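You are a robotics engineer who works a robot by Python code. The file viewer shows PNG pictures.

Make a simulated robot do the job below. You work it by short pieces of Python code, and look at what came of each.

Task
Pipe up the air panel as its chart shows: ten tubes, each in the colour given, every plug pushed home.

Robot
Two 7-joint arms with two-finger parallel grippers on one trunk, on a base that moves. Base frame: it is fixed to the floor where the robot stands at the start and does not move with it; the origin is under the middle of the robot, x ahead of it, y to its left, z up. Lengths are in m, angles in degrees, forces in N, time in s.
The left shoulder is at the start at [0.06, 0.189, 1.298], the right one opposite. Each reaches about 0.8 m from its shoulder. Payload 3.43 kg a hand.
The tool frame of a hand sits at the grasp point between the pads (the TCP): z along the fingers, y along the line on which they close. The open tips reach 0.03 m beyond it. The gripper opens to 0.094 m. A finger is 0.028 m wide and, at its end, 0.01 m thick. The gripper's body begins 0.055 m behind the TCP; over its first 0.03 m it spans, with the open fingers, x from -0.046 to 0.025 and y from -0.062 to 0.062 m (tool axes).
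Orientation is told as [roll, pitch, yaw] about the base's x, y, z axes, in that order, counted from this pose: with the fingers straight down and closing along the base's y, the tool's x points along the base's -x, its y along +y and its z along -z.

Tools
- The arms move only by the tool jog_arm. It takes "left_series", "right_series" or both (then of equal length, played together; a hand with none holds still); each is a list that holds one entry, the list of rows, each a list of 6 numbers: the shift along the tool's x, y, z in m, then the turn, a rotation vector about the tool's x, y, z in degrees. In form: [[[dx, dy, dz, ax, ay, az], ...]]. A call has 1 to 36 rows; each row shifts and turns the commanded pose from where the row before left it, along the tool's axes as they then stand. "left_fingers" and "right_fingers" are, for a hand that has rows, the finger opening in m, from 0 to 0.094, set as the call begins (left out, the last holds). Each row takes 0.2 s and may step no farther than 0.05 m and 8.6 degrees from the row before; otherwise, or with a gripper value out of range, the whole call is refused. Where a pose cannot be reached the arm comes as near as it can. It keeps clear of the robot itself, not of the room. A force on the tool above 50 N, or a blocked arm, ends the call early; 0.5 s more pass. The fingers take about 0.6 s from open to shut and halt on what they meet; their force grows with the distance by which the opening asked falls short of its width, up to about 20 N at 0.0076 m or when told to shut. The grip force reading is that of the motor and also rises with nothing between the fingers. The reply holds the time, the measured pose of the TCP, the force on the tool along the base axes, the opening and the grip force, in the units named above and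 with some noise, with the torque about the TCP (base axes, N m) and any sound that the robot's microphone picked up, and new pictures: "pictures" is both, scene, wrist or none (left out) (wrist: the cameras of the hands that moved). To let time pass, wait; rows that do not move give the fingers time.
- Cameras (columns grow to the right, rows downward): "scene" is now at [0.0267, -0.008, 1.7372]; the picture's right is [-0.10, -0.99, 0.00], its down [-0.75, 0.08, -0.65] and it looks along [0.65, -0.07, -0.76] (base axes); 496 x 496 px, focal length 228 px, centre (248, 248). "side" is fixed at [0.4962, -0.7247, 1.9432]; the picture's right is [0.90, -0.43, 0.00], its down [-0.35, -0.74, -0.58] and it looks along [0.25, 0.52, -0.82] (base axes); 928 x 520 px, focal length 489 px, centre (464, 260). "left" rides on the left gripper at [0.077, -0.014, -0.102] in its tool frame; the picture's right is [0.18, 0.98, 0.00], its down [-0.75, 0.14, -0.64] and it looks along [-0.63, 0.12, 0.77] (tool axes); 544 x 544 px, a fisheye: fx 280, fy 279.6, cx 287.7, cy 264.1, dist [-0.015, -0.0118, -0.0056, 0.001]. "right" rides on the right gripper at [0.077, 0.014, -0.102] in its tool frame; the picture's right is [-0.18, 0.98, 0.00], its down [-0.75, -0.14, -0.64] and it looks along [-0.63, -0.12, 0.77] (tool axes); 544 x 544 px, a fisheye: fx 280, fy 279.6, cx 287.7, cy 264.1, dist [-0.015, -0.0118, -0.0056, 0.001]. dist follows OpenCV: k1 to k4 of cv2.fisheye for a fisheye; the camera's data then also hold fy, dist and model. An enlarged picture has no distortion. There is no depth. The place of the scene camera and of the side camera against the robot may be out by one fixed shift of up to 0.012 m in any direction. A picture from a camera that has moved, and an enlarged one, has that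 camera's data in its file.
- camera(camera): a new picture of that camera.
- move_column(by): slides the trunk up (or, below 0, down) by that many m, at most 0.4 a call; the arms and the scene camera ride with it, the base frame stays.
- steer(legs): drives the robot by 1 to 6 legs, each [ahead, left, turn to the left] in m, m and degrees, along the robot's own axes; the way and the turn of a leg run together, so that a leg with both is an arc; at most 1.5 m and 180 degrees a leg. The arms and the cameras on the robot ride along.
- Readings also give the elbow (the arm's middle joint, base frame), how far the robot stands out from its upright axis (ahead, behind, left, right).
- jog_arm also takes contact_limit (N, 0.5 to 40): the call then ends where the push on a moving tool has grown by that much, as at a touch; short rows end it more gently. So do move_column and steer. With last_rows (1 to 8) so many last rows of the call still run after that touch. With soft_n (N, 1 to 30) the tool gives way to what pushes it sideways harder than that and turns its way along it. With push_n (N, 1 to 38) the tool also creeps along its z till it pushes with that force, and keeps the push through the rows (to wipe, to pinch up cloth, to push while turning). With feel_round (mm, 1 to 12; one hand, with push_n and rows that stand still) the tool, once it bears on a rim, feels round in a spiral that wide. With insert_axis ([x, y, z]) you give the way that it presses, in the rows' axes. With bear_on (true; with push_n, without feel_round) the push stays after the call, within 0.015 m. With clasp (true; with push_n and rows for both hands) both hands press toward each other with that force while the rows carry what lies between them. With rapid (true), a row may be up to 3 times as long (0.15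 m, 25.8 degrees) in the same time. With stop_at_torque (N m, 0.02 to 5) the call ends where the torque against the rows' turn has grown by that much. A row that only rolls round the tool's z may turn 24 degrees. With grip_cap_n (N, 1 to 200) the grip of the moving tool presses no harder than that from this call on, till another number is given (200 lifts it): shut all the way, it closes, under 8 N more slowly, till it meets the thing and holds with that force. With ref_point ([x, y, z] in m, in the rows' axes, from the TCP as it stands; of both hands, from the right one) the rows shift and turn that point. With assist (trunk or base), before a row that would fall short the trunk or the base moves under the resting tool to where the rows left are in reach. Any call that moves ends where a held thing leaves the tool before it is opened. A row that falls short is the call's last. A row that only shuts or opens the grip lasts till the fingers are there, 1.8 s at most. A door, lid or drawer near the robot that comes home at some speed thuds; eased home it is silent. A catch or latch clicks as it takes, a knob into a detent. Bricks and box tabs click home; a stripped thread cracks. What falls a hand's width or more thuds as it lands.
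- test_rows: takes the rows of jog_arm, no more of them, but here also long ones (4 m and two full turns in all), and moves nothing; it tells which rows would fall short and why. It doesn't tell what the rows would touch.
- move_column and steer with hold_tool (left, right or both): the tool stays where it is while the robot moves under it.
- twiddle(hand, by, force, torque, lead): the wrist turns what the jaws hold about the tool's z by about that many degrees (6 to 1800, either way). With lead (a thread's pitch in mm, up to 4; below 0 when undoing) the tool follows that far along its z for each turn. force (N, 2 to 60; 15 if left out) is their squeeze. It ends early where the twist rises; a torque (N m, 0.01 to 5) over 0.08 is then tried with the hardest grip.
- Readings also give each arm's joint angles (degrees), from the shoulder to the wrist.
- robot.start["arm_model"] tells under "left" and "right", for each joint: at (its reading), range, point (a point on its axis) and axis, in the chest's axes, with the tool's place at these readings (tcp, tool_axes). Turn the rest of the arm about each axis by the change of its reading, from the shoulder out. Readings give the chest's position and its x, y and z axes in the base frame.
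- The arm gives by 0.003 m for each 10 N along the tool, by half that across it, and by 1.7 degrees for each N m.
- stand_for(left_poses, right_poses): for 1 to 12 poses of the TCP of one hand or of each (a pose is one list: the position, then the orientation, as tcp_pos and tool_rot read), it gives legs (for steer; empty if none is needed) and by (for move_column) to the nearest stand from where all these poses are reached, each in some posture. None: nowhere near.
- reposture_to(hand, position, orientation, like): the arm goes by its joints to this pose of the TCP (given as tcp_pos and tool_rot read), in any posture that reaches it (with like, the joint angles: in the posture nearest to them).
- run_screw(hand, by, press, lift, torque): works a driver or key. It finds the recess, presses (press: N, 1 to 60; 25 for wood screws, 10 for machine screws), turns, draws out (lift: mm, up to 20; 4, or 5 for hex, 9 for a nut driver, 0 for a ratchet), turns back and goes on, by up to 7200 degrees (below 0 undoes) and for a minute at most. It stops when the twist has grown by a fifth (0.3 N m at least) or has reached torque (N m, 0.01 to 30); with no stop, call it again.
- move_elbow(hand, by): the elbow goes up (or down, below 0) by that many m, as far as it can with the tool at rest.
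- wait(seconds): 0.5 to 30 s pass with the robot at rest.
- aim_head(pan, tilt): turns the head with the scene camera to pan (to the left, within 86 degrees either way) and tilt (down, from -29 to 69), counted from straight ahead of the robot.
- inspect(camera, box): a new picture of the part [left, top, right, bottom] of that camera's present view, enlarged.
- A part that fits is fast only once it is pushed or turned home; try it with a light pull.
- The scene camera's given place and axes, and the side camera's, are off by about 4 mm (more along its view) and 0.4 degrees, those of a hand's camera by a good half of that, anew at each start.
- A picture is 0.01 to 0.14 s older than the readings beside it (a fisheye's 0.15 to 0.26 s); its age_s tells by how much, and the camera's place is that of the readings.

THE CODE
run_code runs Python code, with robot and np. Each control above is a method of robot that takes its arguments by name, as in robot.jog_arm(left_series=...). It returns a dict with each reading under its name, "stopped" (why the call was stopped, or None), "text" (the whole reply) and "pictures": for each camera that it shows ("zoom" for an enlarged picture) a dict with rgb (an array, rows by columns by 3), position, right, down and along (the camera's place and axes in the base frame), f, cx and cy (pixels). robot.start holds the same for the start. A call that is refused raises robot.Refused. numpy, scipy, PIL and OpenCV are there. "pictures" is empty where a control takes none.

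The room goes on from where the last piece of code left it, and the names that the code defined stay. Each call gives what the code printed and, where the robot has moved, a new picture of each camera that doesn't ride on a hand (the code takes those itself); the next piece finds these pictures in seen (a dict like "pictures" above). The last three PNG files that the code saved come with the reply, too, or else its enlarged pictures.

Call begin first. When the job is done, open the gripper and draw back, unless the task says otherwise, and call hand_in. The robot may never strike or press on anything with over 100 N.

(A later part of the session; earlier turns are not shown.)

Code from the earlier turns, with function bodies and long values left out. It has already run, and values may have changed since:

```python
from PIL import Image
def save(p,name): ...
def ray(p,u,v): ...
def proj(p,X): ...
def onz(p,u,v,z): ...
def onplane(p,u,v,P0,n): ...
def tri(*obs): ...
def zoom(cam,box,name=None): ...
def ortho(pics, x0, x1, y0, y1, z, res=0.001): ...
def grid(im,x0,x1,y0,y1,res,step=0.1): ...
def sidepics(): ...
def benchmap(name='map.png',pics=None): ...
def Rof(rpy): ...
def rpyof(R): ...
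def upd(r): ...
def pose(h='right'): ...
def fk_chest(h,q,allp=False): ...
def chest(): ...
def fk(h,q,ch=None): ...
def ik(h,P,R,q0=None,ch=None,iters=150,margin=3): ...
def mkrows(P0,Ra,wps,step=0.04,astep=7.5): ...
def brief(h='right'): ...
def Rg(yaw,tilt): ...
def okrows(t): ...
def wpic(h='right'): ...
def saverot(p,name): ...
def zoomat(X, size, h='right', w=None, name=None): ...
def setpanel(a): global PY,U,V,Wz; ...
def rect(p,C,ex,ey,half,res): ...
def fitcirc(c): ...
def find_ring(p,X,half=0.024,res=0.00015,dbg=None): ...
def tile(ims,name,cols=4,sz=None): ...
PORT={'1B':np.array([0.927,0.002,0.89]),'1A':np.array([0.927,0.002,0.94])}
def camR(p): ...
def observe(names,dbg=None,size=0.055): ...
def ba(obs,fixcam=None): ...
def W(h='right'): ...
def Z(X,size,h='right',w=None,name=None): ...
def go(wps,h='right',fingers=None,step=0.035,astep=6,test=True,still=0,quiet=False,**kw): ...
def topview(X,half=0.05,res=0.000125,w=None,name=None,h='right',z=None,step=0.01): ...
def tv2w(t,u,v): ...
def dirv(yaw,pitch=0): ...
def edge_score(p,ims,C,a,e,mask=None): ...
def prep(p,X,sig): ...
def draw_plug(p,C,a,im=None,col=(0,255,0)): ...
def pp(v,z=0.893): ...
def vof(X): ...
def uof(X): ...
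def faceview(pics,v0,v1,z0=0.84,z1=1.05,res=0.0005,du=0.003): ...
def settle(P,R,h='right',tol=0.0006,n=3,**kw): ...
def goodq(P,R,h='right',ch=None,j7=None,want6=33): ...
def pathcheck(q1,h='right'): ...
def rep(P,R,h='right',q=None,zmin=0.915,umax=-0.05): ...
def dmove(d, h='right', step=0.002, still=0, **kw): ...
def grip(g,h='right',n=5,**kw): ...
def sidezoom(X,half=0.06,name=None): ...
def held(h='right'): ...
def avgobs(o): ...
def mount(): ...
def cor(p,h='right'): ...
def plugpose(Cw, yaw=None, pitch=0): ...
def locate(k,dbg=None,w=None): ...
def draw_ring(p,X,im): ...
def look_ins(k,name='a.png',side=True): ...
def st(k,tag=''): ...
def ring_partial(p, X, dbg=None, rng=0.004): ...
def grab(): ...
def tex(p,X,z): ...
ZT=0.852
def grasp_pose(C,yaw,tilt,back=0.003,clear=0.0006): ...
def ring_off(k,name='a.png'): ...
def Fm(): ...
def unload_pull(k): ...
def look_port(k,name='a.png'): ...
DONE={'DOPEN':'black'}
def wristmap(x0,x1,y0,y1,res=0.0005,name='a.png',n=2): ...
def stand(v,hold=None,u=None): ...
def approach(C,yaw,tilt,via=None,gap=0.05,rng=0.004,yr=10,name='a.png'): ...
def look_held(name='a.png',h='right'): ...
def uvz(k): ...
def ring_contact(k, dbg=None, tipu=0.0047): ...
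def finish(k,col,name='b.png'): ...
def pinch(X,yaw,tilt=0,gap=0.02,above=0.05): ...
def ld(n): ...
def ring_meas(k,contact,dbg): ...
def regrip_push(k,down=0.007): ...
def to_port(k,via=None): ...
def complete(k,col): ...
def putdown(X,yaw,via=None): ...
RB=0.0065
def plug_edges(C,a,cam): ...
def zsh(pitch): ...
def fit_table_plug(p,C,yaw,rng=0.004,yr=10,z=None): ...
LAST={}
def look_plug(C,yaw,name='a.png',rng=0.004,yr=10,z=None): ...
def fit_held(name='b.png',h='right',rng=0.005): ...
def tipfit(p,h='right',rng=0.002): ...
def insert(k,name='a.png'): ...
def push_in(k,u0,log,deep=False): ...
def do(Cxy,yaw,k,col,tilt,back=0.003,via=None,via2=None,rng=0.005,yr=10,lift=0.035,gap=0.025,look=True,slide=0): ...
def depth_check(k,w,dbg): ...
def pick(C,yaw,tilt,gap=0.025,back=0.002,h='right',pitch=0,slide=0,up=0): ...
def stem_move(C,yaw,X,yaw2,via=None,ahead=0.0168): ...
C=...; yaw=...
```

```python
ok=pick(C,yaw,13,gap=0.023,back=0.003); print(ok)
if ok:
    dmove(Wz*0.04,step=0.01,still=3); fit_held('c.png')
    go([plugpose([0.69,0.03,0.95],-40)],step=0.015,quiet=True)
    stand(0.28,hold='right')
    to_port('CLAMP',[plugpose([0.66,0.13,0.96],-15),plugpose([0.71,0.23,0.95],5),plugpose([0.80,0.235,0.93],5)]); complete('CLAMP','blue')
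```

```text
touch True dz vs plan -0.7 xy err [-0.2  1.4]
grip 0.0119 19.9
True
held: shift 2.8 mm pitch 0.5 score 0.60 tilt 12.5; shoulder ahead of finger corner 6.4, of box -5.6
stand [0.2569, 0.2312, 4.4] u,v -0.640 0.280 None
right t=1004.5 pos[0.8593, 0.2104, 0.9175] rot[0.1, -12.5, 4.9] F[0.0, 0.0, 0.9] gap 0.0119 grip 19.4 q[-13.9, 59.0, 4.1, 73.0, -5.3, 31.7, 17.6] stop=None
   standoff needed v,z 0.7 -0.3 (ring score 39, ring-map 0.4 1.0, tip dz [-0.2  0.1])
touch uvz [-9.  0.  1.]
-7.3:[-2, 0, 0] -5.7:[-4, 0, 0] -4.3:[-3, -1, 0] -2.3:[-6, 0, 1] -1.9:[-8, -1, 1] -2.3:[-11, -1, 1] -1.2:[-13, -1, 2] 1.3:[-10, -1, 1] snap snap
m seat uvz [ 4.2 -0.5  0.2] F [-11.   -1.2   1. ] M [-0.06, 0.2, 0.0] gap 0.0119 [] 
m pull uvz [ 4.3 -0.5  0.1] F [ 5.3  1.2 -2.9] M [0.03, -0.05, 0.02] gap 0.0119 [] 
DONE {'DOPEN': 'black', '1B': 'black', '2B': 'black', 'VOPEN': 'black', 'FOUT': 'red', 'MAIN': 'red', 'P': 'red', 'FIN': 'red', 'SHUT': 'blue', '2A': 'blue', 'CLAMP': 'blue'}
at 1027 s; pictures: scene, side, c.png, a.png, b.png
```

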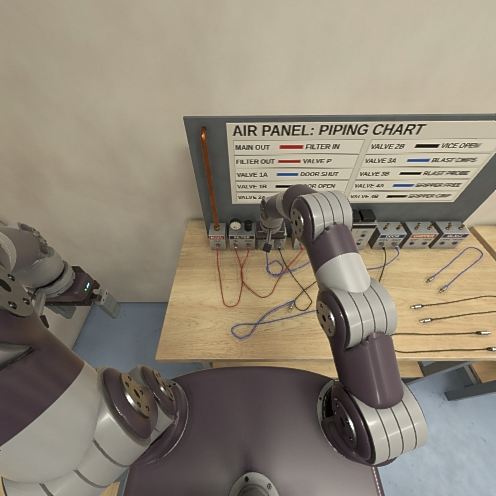

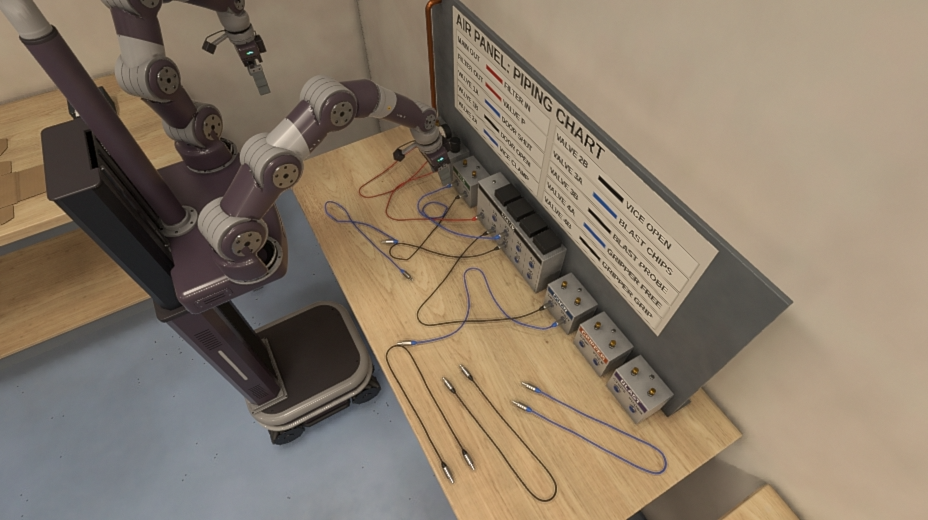

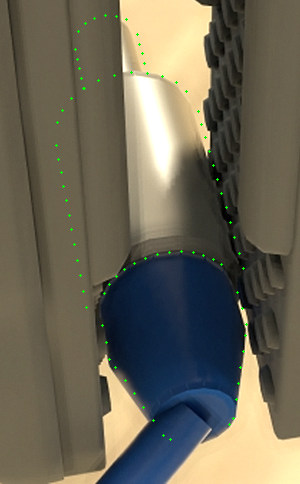

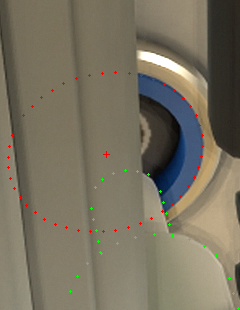

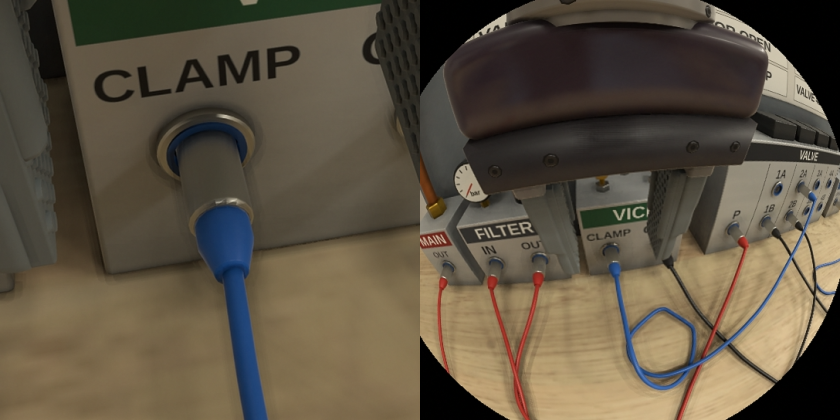

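```python
go(([0.78,0.18,1.05],Rg(5,5)),quiet=True)
stand(-0.12)
go(([0.76,-0.38,1.06],Rg(5,3)),fingers=0.094,still=3)
pics=wristmap(0.52,0.95,-0.66,-0.14,res=0.0006,n=3)
```

```text
stand [0.2915, -0.1745, 4.2] u,v -0.643 -0.130 None
right t=1033.0 pos[0.7583, -0.3778, 1.0607] rot[-0.1, -3.0, 5.2] F[-0.1, -0.1, -0.7] gap 0.0940 grip 0.1 q[7.3, 21.7, 8.1, 105.9, 0.4, 41.3, -8.5] stop=None
at 1033 s; pictures: scene, side, a.png
```

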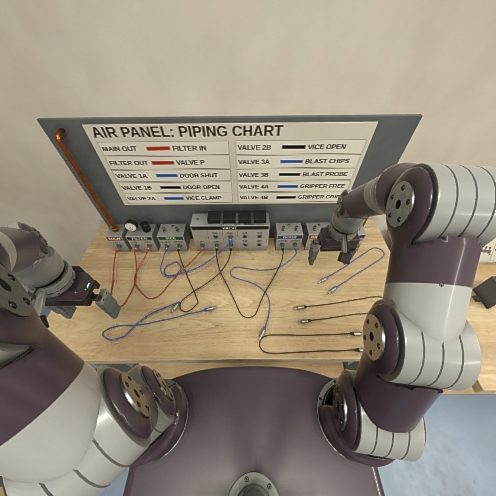

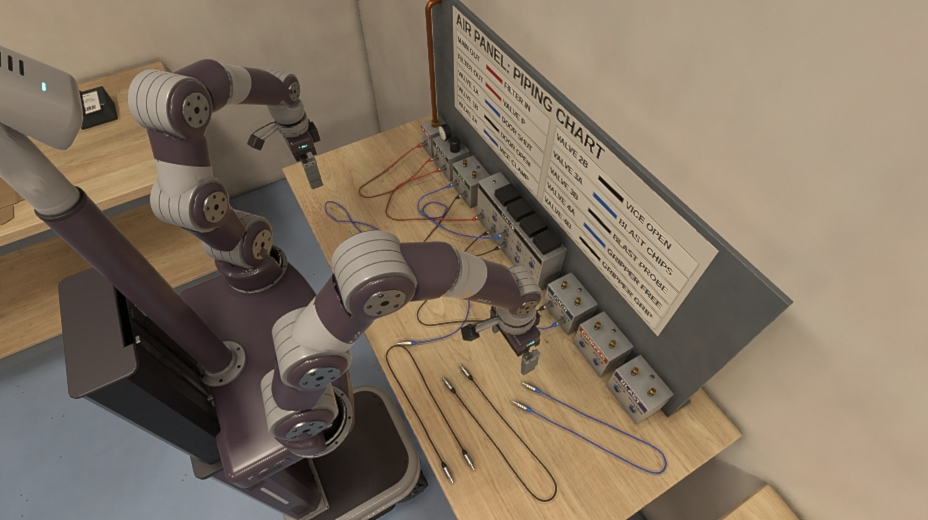

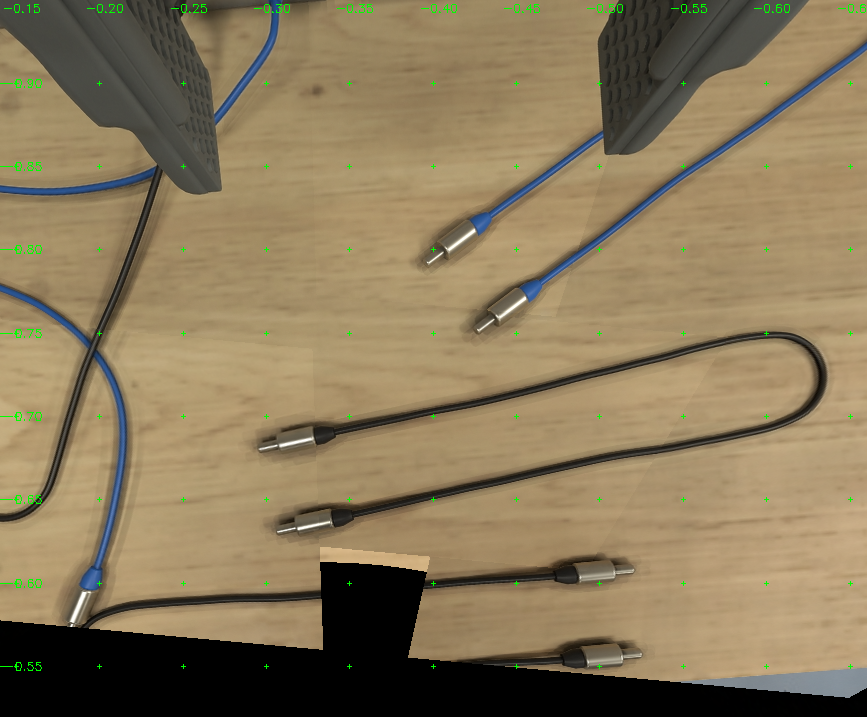

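```python
stand(-0.04,hold='right')
do([0.684,-0.308],103,'4B','black',19.5,back=0.0025,via=[([0.72,-0.35,1.0],Rg(55,12))],via2=lambda:[plugpose([0.73,-0.24,0.935],70),plugpose([0.81,-0.185,0.935],30),plugpose([0.87,-0.168,0.915],5)],lift=0.045)
```

```text
stand [0.2855, -0.0841, 4.6] u,v -0.639 -0.041 None
right t=1040.8 pos[0.6913, -0.3313, 0.9175] rot[0.0, -19.4, 102.9] F[-0.2, 0.6, -0.3] gap 0.0497 grip 0.0 q[24.5, 32.1, 27.3, 99.9, 29.1, 35.0, -149.2] stop=None
plug [ 0.6832 -0.308   0.8585] yaw 101.3 pitch -0.3 score 0.65 moved [-0.8 -0.   0. ]
touch True dz vs plan 0.0 xy err [-0.1 -0.6]
grip 0.0119 20.2
held: shift -0.6 mm pitch 0.5 score 0.65 tilt 19.0; shoulder ahead of finger corner 2.0, of box 0.8
right t=1055.6 pos[0.8916, -0.166, 0.9162] rot[0.0, -19.0, 4.9] F[-0.5, -0.1, -0.6] gap 0.0119 grip 20.5 q[-7.7, 60.9, -7.9, 91.5, -7.9, 16.6, 14.2] stop=None
   standoff needed v,z -2.7 -0.7 (ring score 34, ring-map -1.6 -0.8, tip dz [ 0.1 -0.2])
   standoff needed v,z 1.2 -0.4 (ring score 35, ring-map -1.1 -0.1, tip dz [-0.4 -0.2])
touch uvz [-8.2 -1.3  1.1]
-7.4:[-3, 2, 1] -6.9:[-4, 0, 0] -3.4:[-4, 0, 0] -3.6:[-5, 2, 1] -1.6:[-7, 2, 1] -0.5:[-8, 2, 2] 0.2:[-11, 2, 1] 2.2:[-11, 3, 0] 3.0:[-15, 3, -2] 3.1:[-18, 3, -1] 3.1:[-23, 3, -1] stuck
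NO SNAP YET
at 1077 s; pictures: scene, side, c.png, a.png, b.png
```

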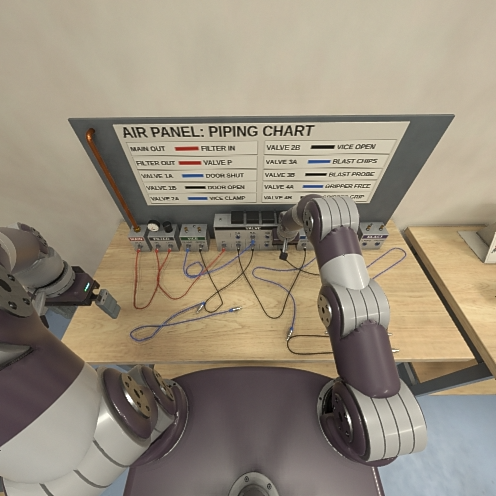

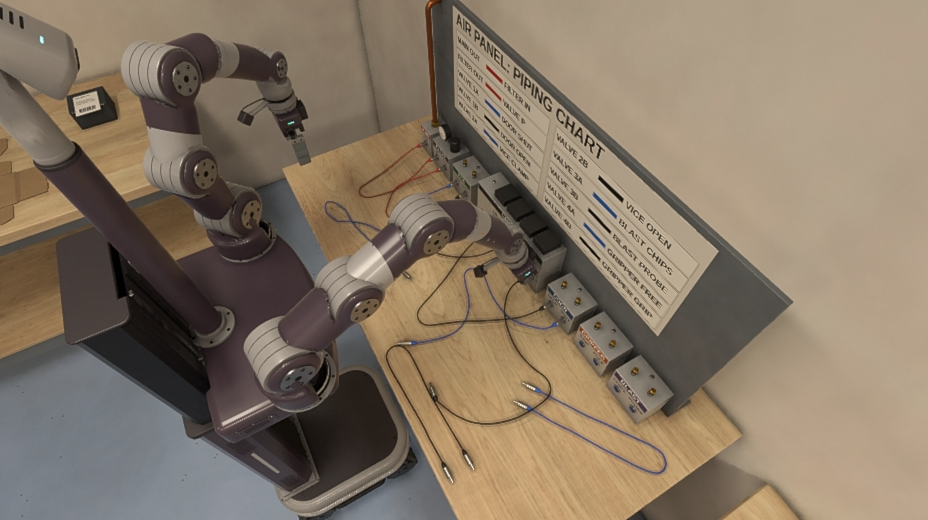

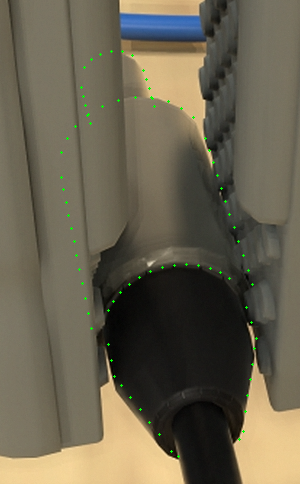

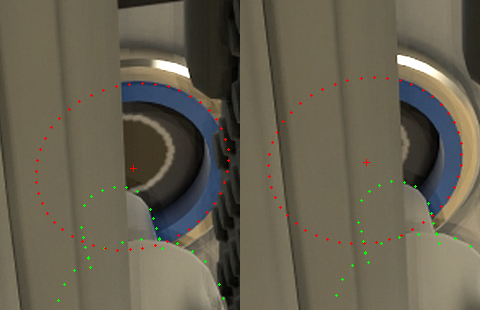

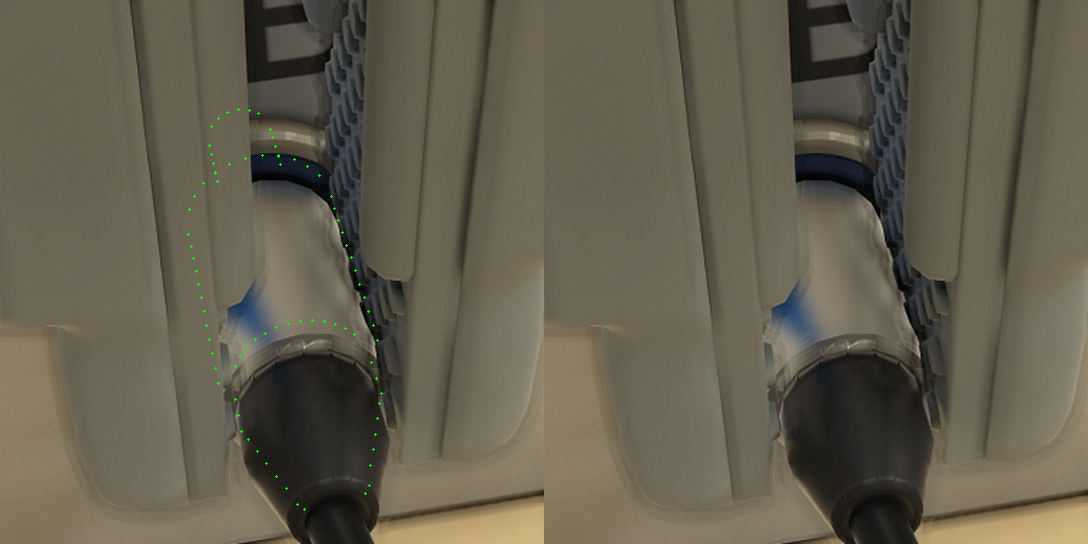

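```python
import inspect as _i
r=regrip_push('4B')
print(r)
if r: finish('4B','black')
print(DONE)
```

```text
m regrip uvz [-0.7 -1.6 -0. ] F [-0.1  1.2 -0.1] M [0.03, -0.05, 0.05] gap 0.0117 [] 
m uvz [-0.7 -1.5 -0.1] F [-4.5  1.7  0.6] M [0.03, 0.06, 0.11] gap 0.0117 [] 
m uvz [-0.7 -1.6 -0.1] F [-9.   2.1  1.5] M [0.03, 0.11, 0.1] gap 0.0117 [] 
m uvz [ 3.  -0.4  0. ] F [-9.9  1.5  3.2] M [0.03, 0.04, 0.08] gap 0.0119 ['heard: snap'] 
m seat uvz [ 1.7 -2.2 -0.1] F [-10.6   2.    1.4] M [0.04, 0.18, 0.04] gap 0.0119 [] 
True
m pull uvz [ 1.8 -2.1 -0.1] F [5.4 1.4 0.2] M [0.04, -0.07, 0.06] gap 0.0119 [] 
DONE {'DOPEN': 'black', '1B': 'black', '2B': 'black', 'VOPEN': 'black', 'FOUT': 'red', 'MAIN': 'red', 'P': 'red', 'FIN': 'red', 'SHUT': 'blue', '2A': 'blue', 'CLAMP': 'blue', '4B': 'black'}
{'DOPEN': 'black', '1B': 'black', '2B': 'black', 'VOPEN': 'black', 'FOUT': 'red', 'MAIN': 'red', 'P': 'red', 'FIN': 'red', 'SHUT': 'blue', '2A': 'blue', 'CLAMP': 'blue', '4B': 'black'}
at 1095 s; pictures: scene, side, b.png
```

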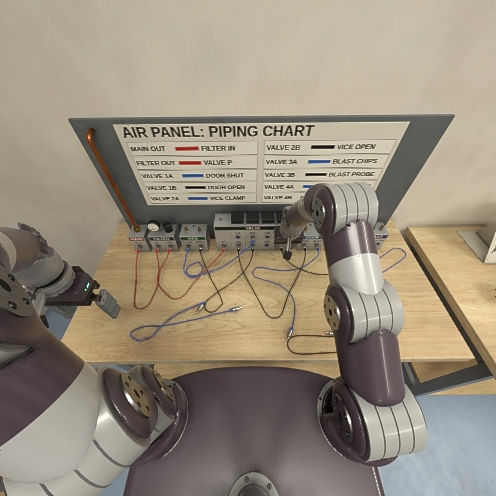

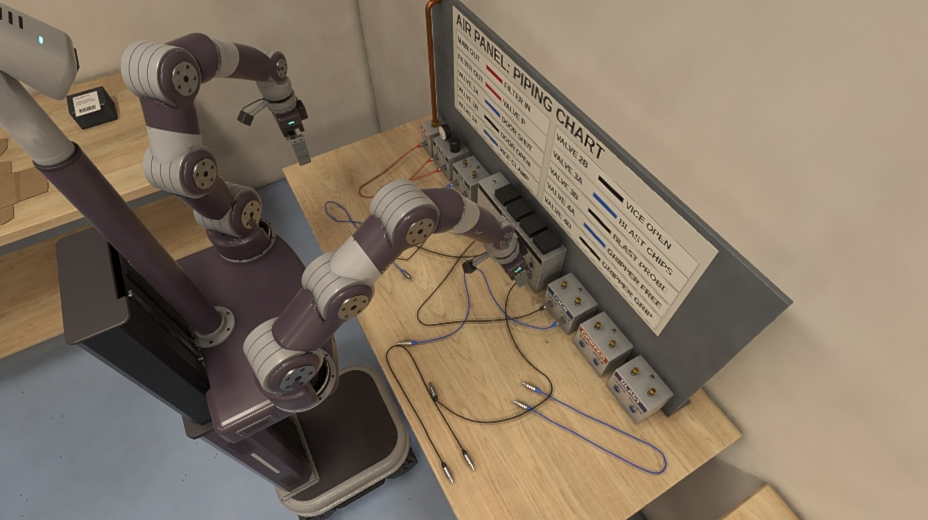

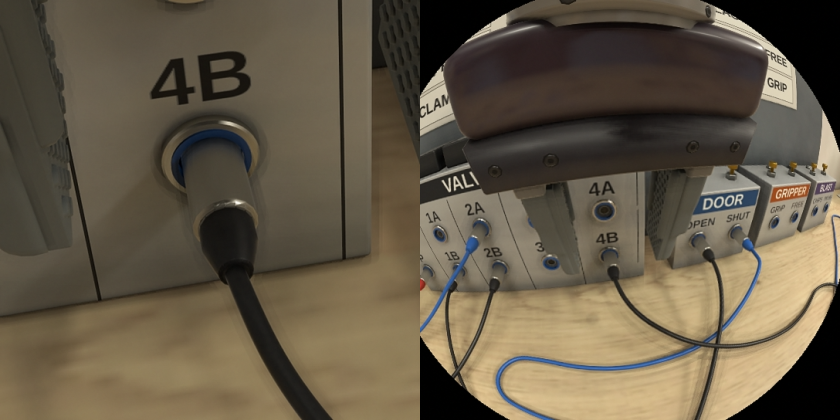

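```python
print(brief())
print({k:np.round(v,4) for k,v in PORT.items()})
```

```text
right t=1094.6 pos[0.8816, -0.1704, 0.9615] rot[-0.1, -19.0, 5.2] F[0.7, -0.4, 0.2] gap 0.0499 grip 0.1 q[-7.3, 53.6, -7.4, 95.1, -5.9, 19.8, 11.6] stop=None
{'1B': array([0.9214, 0.0092, 0.8915]), '1A': array([0.9214, 0.0095, 0.9415]), '2B': array([ 0.9264, -0.0481,  0.8915]), '2A': array([ 0.9264, -0.0479,  0.9415]), '3B': array([ 0.9314, -0.1055,  0.8915]), '3A': array([ 0.9314, -0.1053,  0.9415]), '4B': array([ 0.9364, -0.1629,  0.8915]), '4A': array([ 0.9364, -0.1629,  0.9415]), 'P': array([0.9162, 0.0684, 0.8915]), 'MAIN': array([0.8873, 0.4122, 0.892 ]), 'FIN': array([0.8937, 0.3394, 0.892 ]), 'FOUT': array([0.8982, 0.2876, 0.892 ]), 'CLAMP': array([0.9046, 0.2149, 0.892 ]), 'VOPEN': array([0.9081, 0.163 , 0.892 ]), 'DOPEN': array([ 0.9443, -0.2581,  0.8915]), 'SHUT': array([ 0.9488, -0.3099,  0.8915]), 'GRIP': array([ 0.9553, -0.3848,  0.8915]), 'FREE': array([ 0.9599, -0.4366,  0.8915]), 'CHIPS': array([ 0.9664, -0.5113,  0.8915]), 'PROBE': array([ 0.9709, -0.5631,  0.8915])}
at 1095 s; pictures: none, as the robot has not moved
```

```python
go((np.array([0.78,-0.25,1.05]),Rg(5,0)),fingers=0.09)
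stand(-0.17,hold='right')
go((np.array([0.76,-0.38,1.07]),Rg(5,0)),still=2)
pics=wristmap(0.48,0.98,-0.70,-0.10,res=0.0006,n=2)
```

```text
right t=1096.2 pos[0.7798, -0.2503, 1.0491] rot[0.2, -0.5, 5.0] F[0.3, -0.6, 0.8] gap 0.0898 grip 0.1 q[1.6, 36.3, -8.6, 106.7, 0.2, 45.1, -2.3] stop=None
stand [0.2971, -0.2163, 4.5] u,v -0.641 -0.170 None
right t=1100.7 pos[0.7587, -0.3794, 1.0719] rot[0.2, -0.1, 4.8] F[-1.1, 0.4, -0.2] gap 0.0898 grip 0.1 q[1.2, 28.5, -6.0, 111.4, 0.3, 46.0, -2.1] stop=None
at 1101 s; pictures: scene, side, a.png
```

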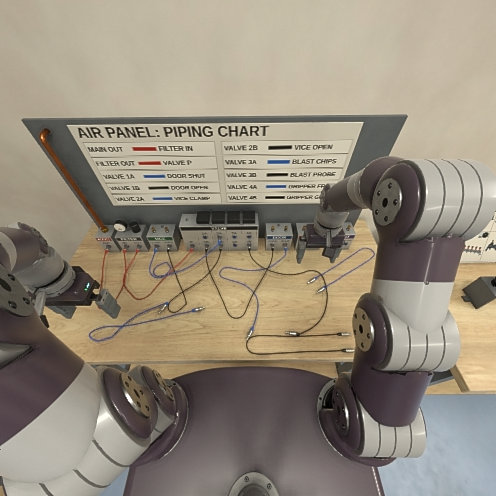

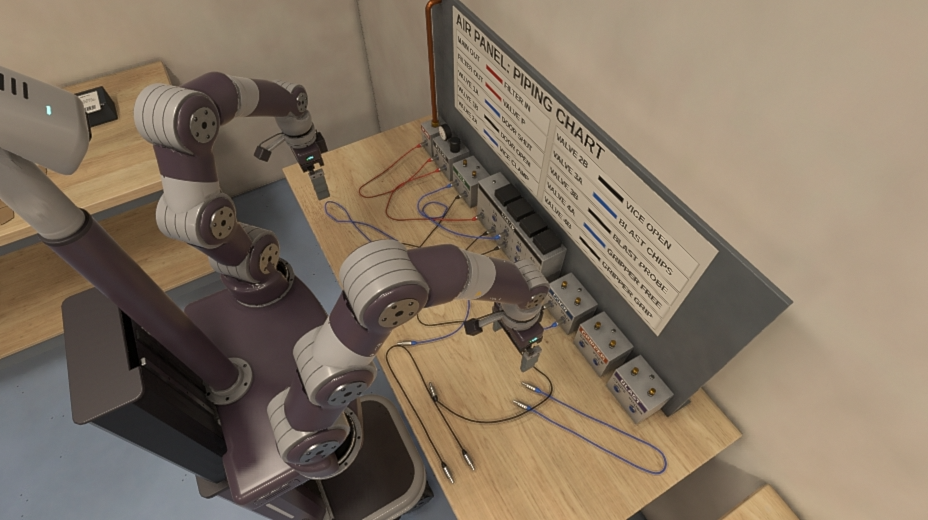

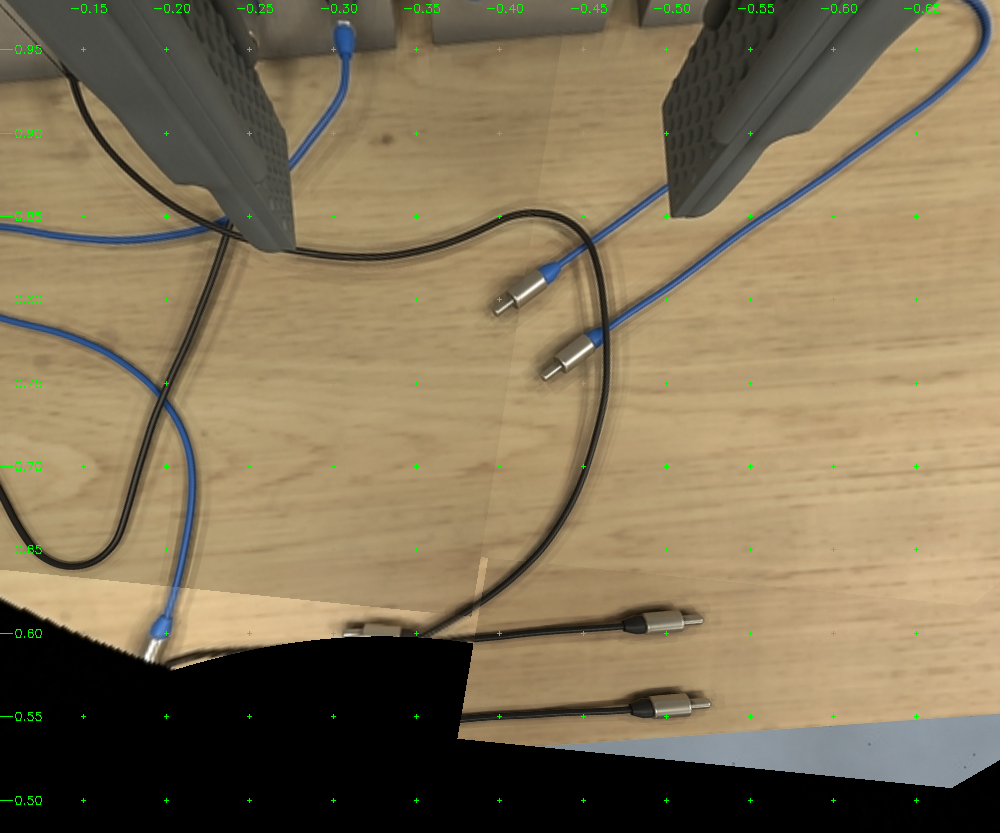

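```python
go([(np.array([0.68,-0.34,1.02]),Rg(45,5)),(np.array([0.61,-0.32,0.97]),Rg(88,10))],fingers=0.06,still=2)
im=topview(np.array([0.595,-0.33,ZT+RB]),half=0.05,name='a.png')
saverot(W(),'b.png')
```

```text
right t=1104.1 pos[0.6113, -0.3187, 0.9695] rot[-0.3, -9.9, 88.2] F[0.0, -0.6, -0.3] gap 0.0597 grip 0.1 q[-6.7, 8.8, 28.6, 129.9, 43.8, 13.9, -120.1] stop=None
at 1104 s; pictures: scene, side, b.png
```

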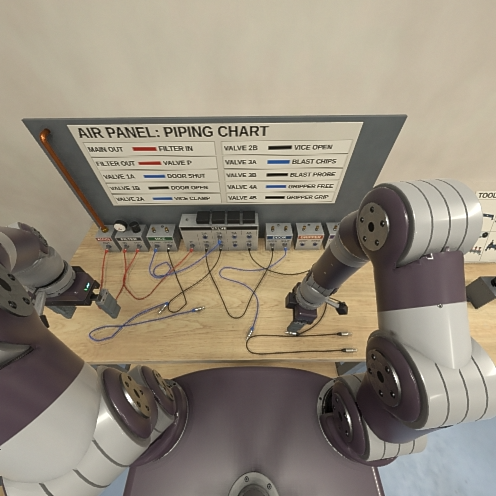

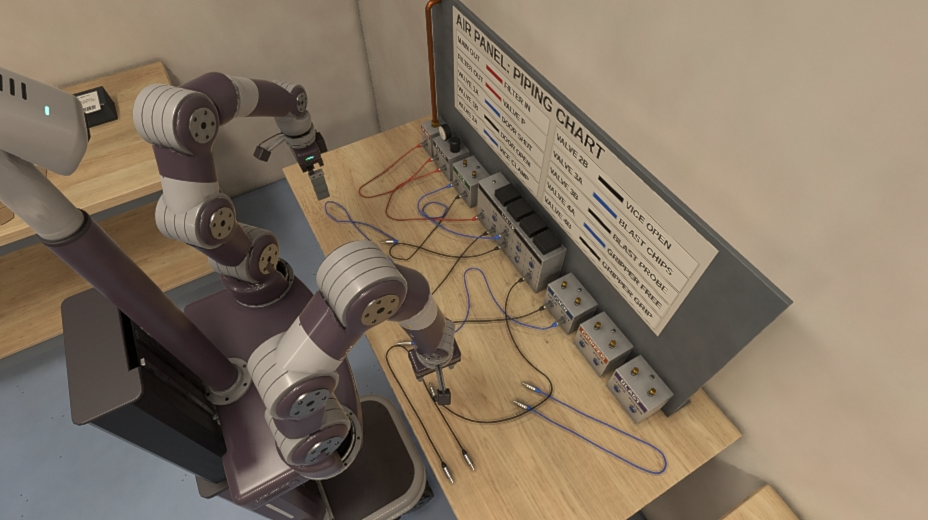

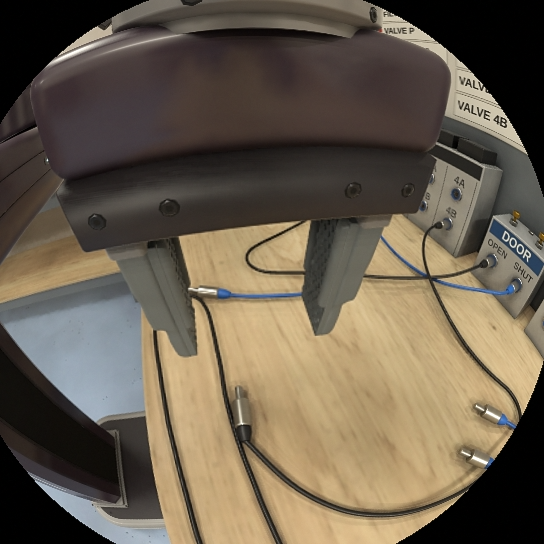

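```python
r=topview(np.array([0.60,-0.33,ZT+RB]),half=0.05,name='a.png')
if r is not None:
    try: Image.fromarray(r).save('c.png')
    except Exception as e: print(e)
```

```text
'dict' object has no attribute '__array_interface__'
at 1104 s; pictures: 1399_zoom.png
```

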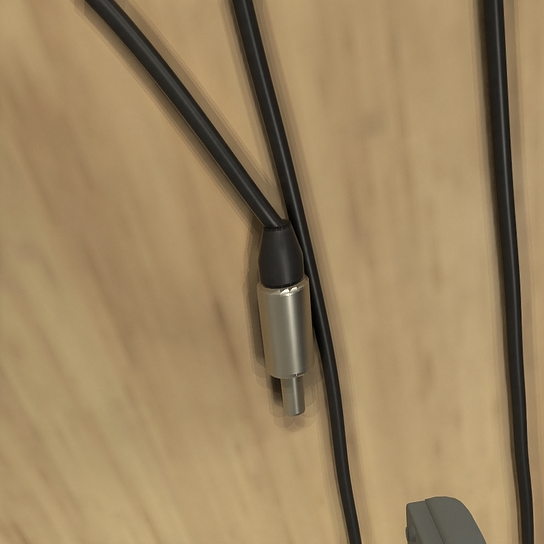

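```python
w=W(); p=Z(np.array([0.60,-0.33,ZT+RB]),0.11,w=w)
def px2w(p,u,v,z):
    d=p['along']+p['right']*(u-p['cx'])/p['f']+p['down']*(v-p['cy'])/p['f']; o=np.array(p['position']); return o+d*(z-o[2])/d[2]
p={**p,'along':np.array(p['along']),'right':np.array(p['right']),'down':np.array(p['down'])}
A=px2w(p,290,370,ZT+RB); B=px2w(p,282,286,ZT+RB); print(A,B,np.degrees(np.arctan2(*(A-B)[[1,0]])))
C,yaw=approach(A[:2],np.degrees(np.arctan2(*(A-B)[[1,0]])),3,rng=0.005)
```

```text
[ 0.5952 -0.3176  0.8585] [ 0.5939 -0.3389  0.8585] 86.4731123554975
right t=1106.2 pos[0.5919, -0.337, 0.9157] rot[0.0, -3.2, 86.9] F[-1.0, -0.8, 0.3] gap 0.0497 grip 0.1 q[-8.9, 9.0, 44.9, 122.0, 42.2, 4.5, -115.8] stop=None
plug [ 0.5966 -0.318   0.8585] yaw 85.5 pitch -1.6 score 0.75 moved [ 1.4 -0.4  0. ]
at 1106 s; pictures: scene, side, a.png
```

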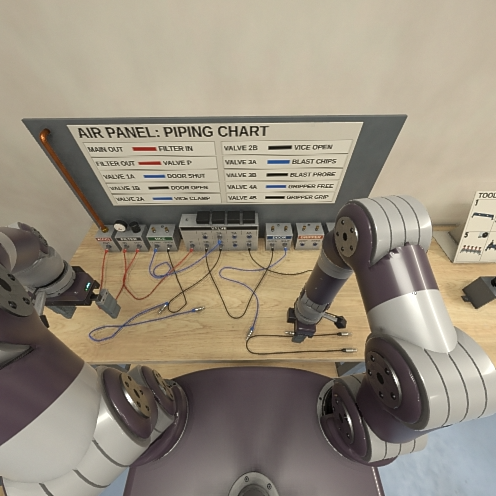

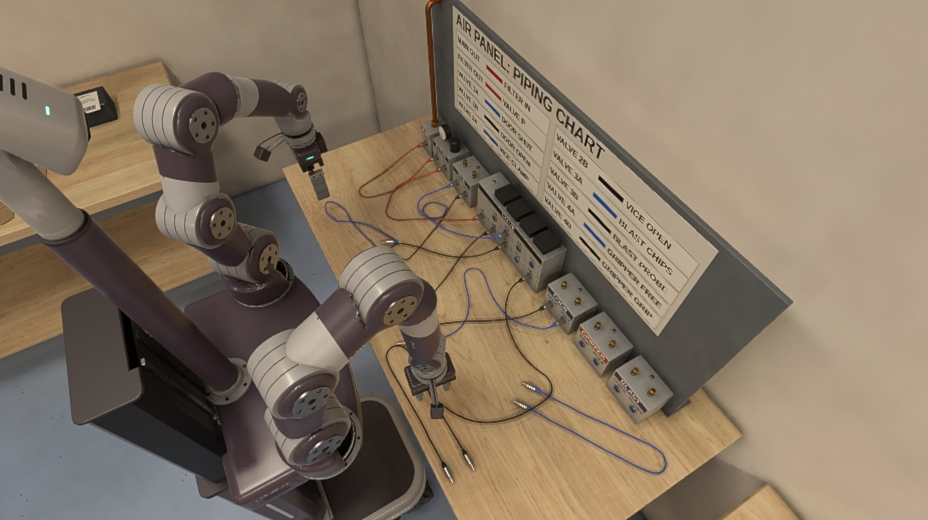

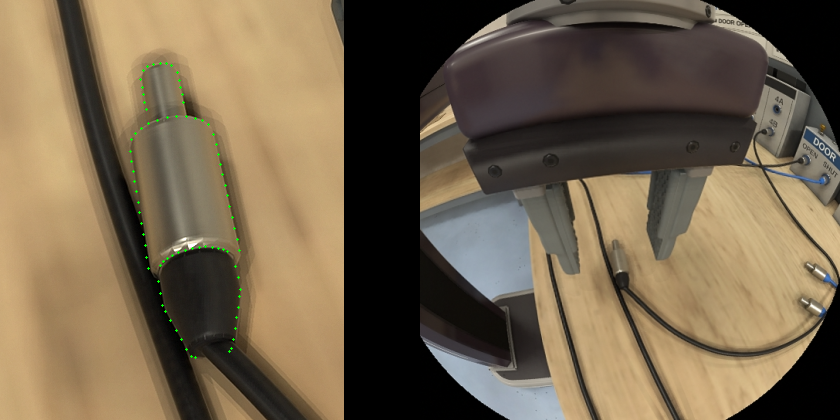

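```python
ok=pick(C,yaw,0,gap=0.018,back=0.0,up=0.004)
print(ok,brief())
if ok:
    dmove([0,0,0.008],step=0.004,still=1)
    saverot(W(),'b.png')
```

```text
touch True dz vs plan -1.7 xy err [1.5 1.7]
grip 0.0119 20.0
True right t=1113.2 pos[0.5959, -0.3322, 0.8846] rot[0.2, 0.0, 85.7] F[0.1, 0.4, 0.5] gap 0.0119 grip 20.0 q[-12.6, 16.1, 46.9, 117.1, 41.6, 0.1, -110.5] stop=None
at 1114 s; pictures: scene, side, b.png
```

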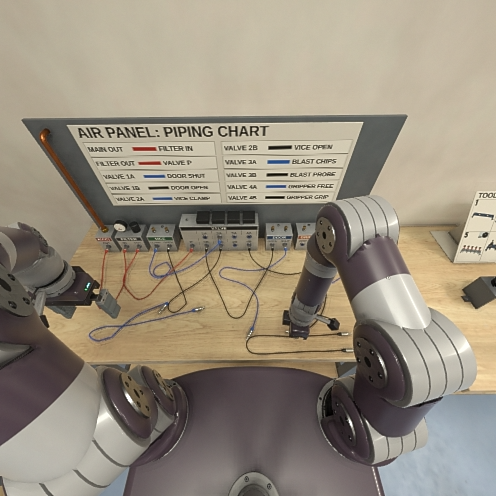

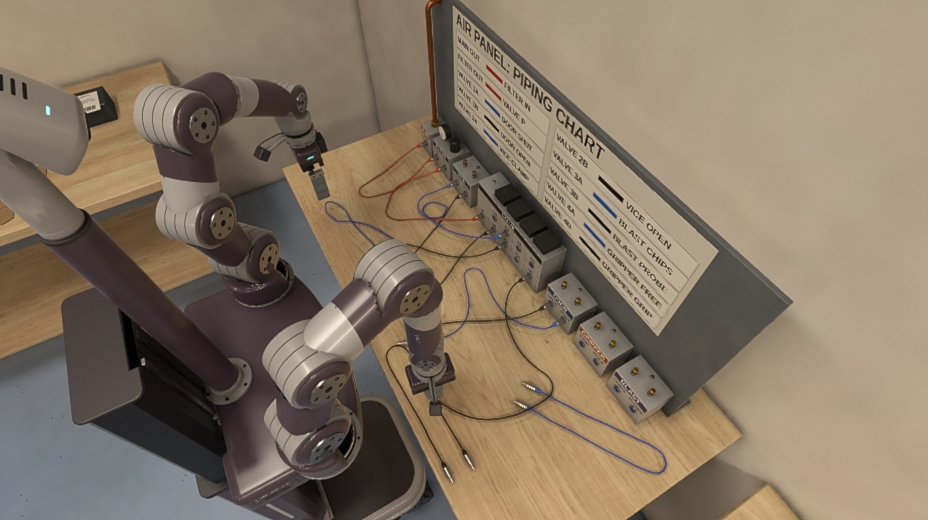

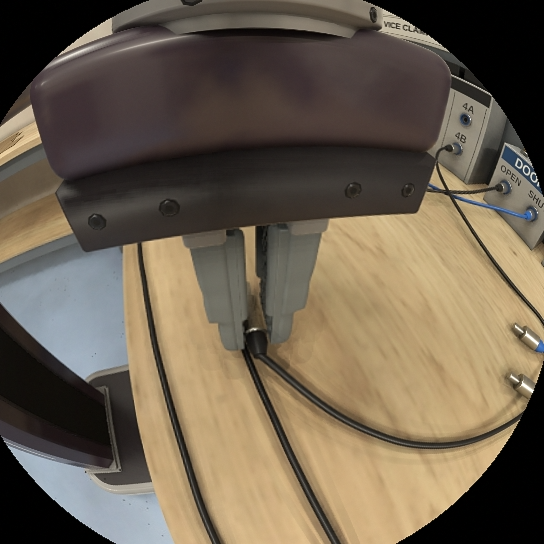

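```python
dmove([0.02,0,0.002],step=0.005,still=2)
saverot(W(),'b.png'); print(brief())
```

```text
right t=1115.7 pos[0.615, -0.3322, 0.8939] rot[0.2, 0.0, 85.7] F[0.2, 0.3, 0.4] gap 0.0119 grip 19.9 q[-11.2, 25.6, 30.2, 124.2, 40.1, 0.1, -110.4] stop=None
at 1116 s; pictures: scene, side, b.png
```

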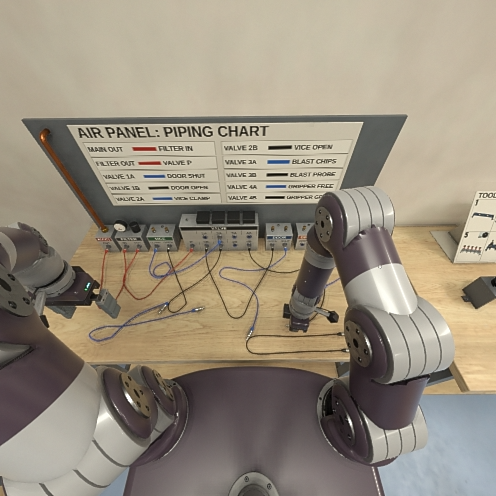

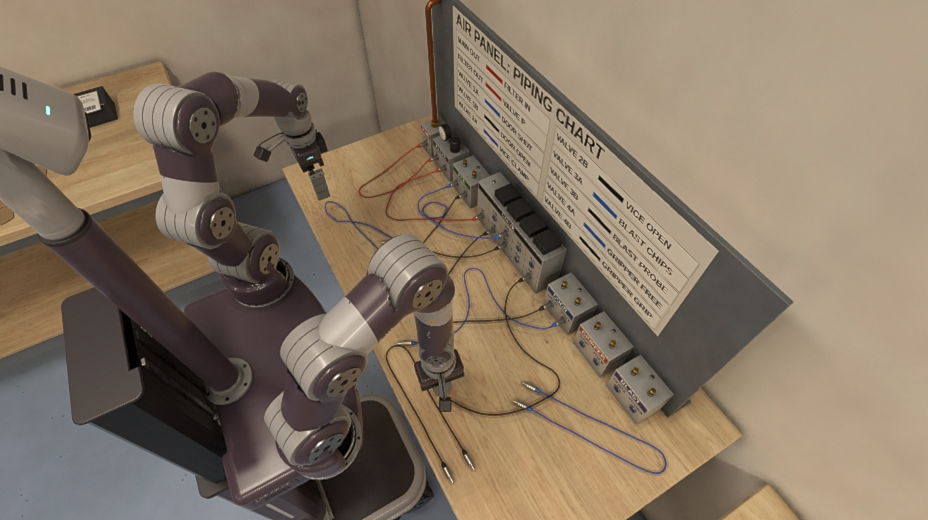

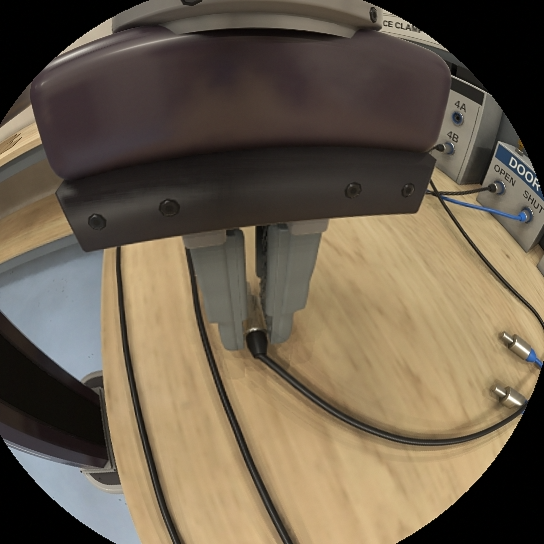

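```python
go([(np.array([0.63,-0.32,0.98]),Rg(85,0)),(np.array([0.66,-0.27,1.10]),Rg(85,0)),(np.array([0.66,-0.25,1.14]),Rg(5,0))],step=0.02,still=3)
zoom('side',(330,200,700,500),'a.png')
```

```text
right t=1121.8 pos[0.6597, -0.2502, 1.1405] rot[-0.1, 0.2, 5.3] F[0.6, 0.2, 0.1] gap 0.0119 grip 20.0 q[-23.3, 20.1, -21.4, 126.9, -0.1, 54.5, 22.2] stop=None
at 1122 s; pictures: scene, side, a.png
```

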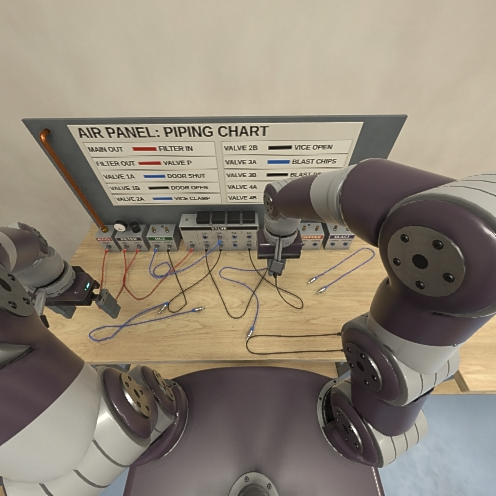

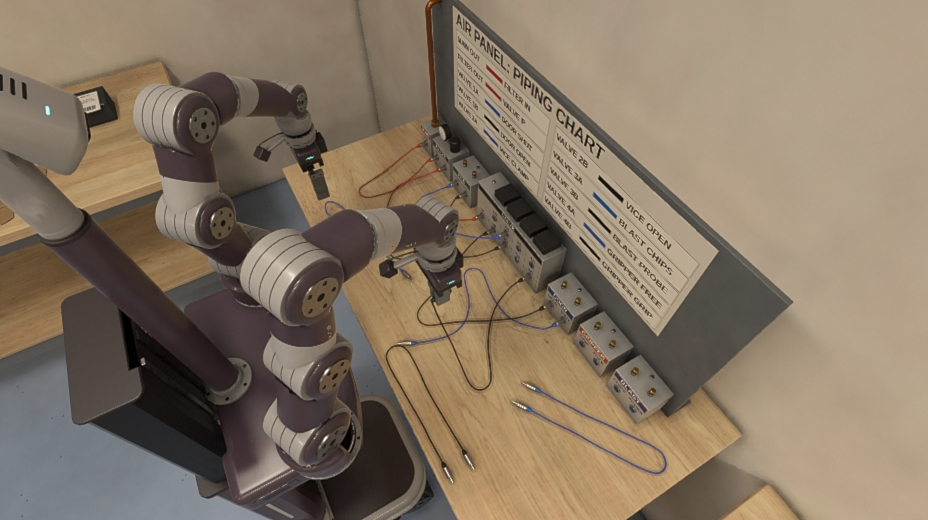

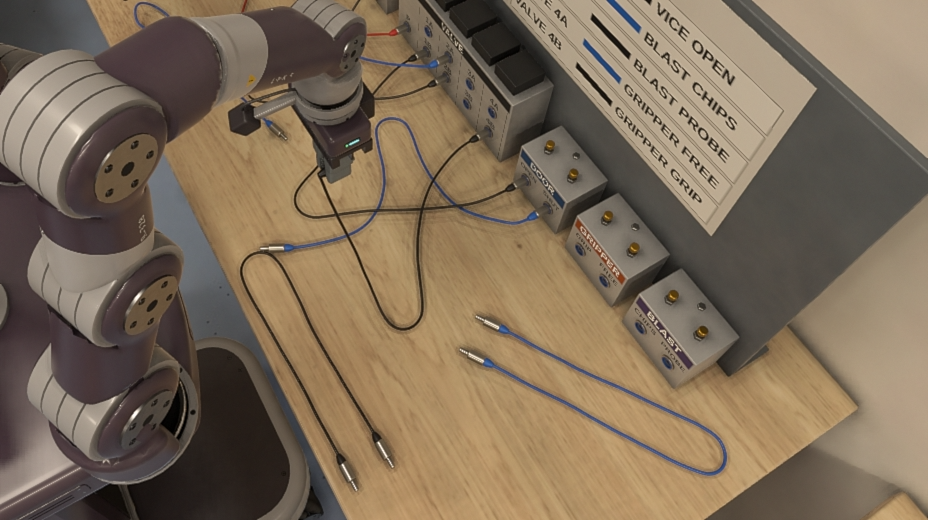

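```python
go([(np.array([0.74,-0.37,1.12]),Rg(5,0)),(np.array([0.83,-0.37,1.02]),Rg(5,0)),(np.array([0.85,-0.34,0.95]),Rg(5,0))],step=0.02,still=3)
zoom('side',(330,200,700,500),'a.png'); saverot(W(),'b.png')
```

```text
right t=1126.3 pos[0.8516, -0.3406, 0.9519] rot[0.0, -0.3, 4.9] F[-0.5, 0.0, 0.7] gap 0.0119 grip 19.8 q[-2.8, 58.8, -12.8, 91.8, 0.1, 41.8, 2.1] stop=None
at 1126 s; pictures: scene, side, a.png, b.png
```

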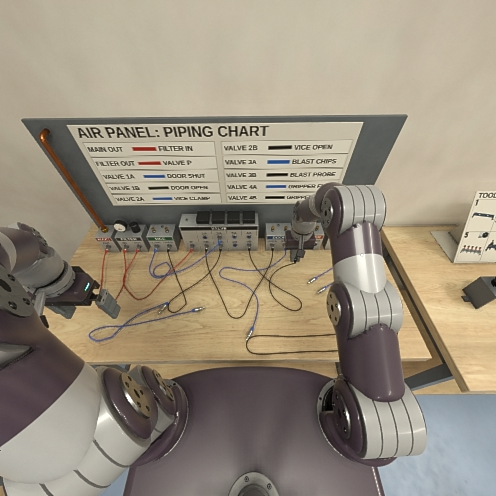

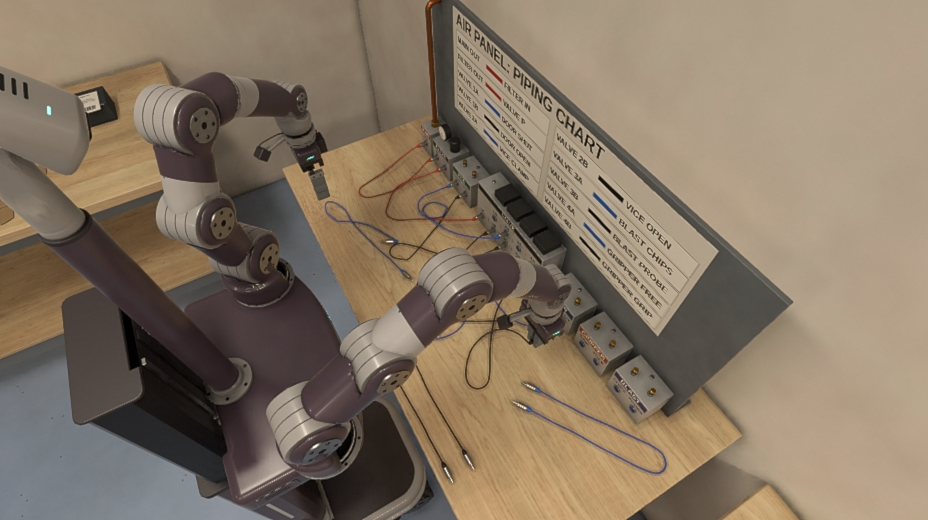

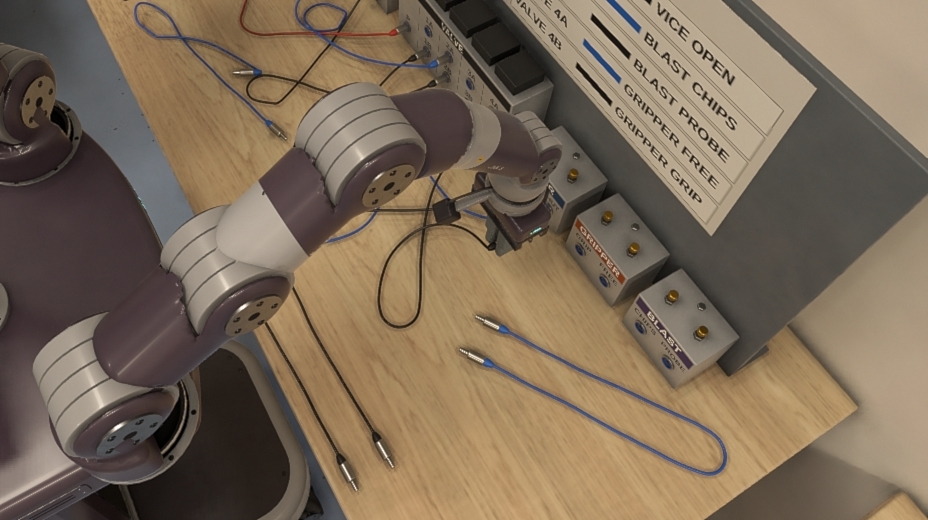

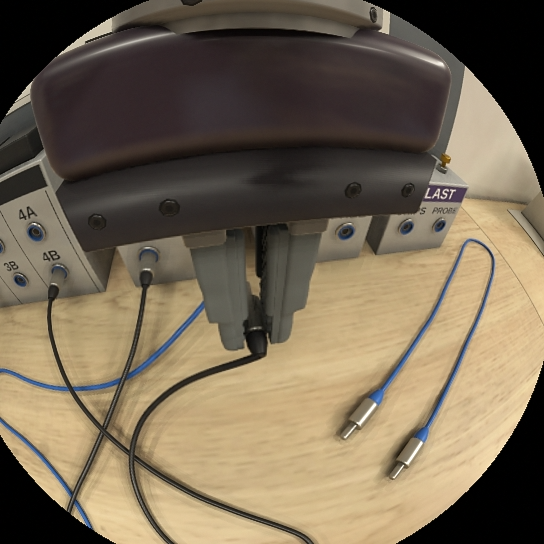

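```python
putdown([0.875,-0.37],-5)
C,yaw=approach([0.875,-0.37],-5,13,rng=0.006,yr=20)
```

```text
right t=1136.1 pos[0.8525, -0.3674, 0.9186] rot[0.0, -12.7, -5.1] F[0.2, -0.4, -0.7] gap 0.0499 grip 0.0 q[-0.6, 54.9, -6.0, 101.1, -7.4, 17.4, 16.8] stop=None
plug [ 0.8727 -0.3702  0.8585] yaw -6.2 pitch -0.3 score 0.65 moved [-2.3 -0.2  0. ]
at 1136 s; pictures: scene, side, a.png
```

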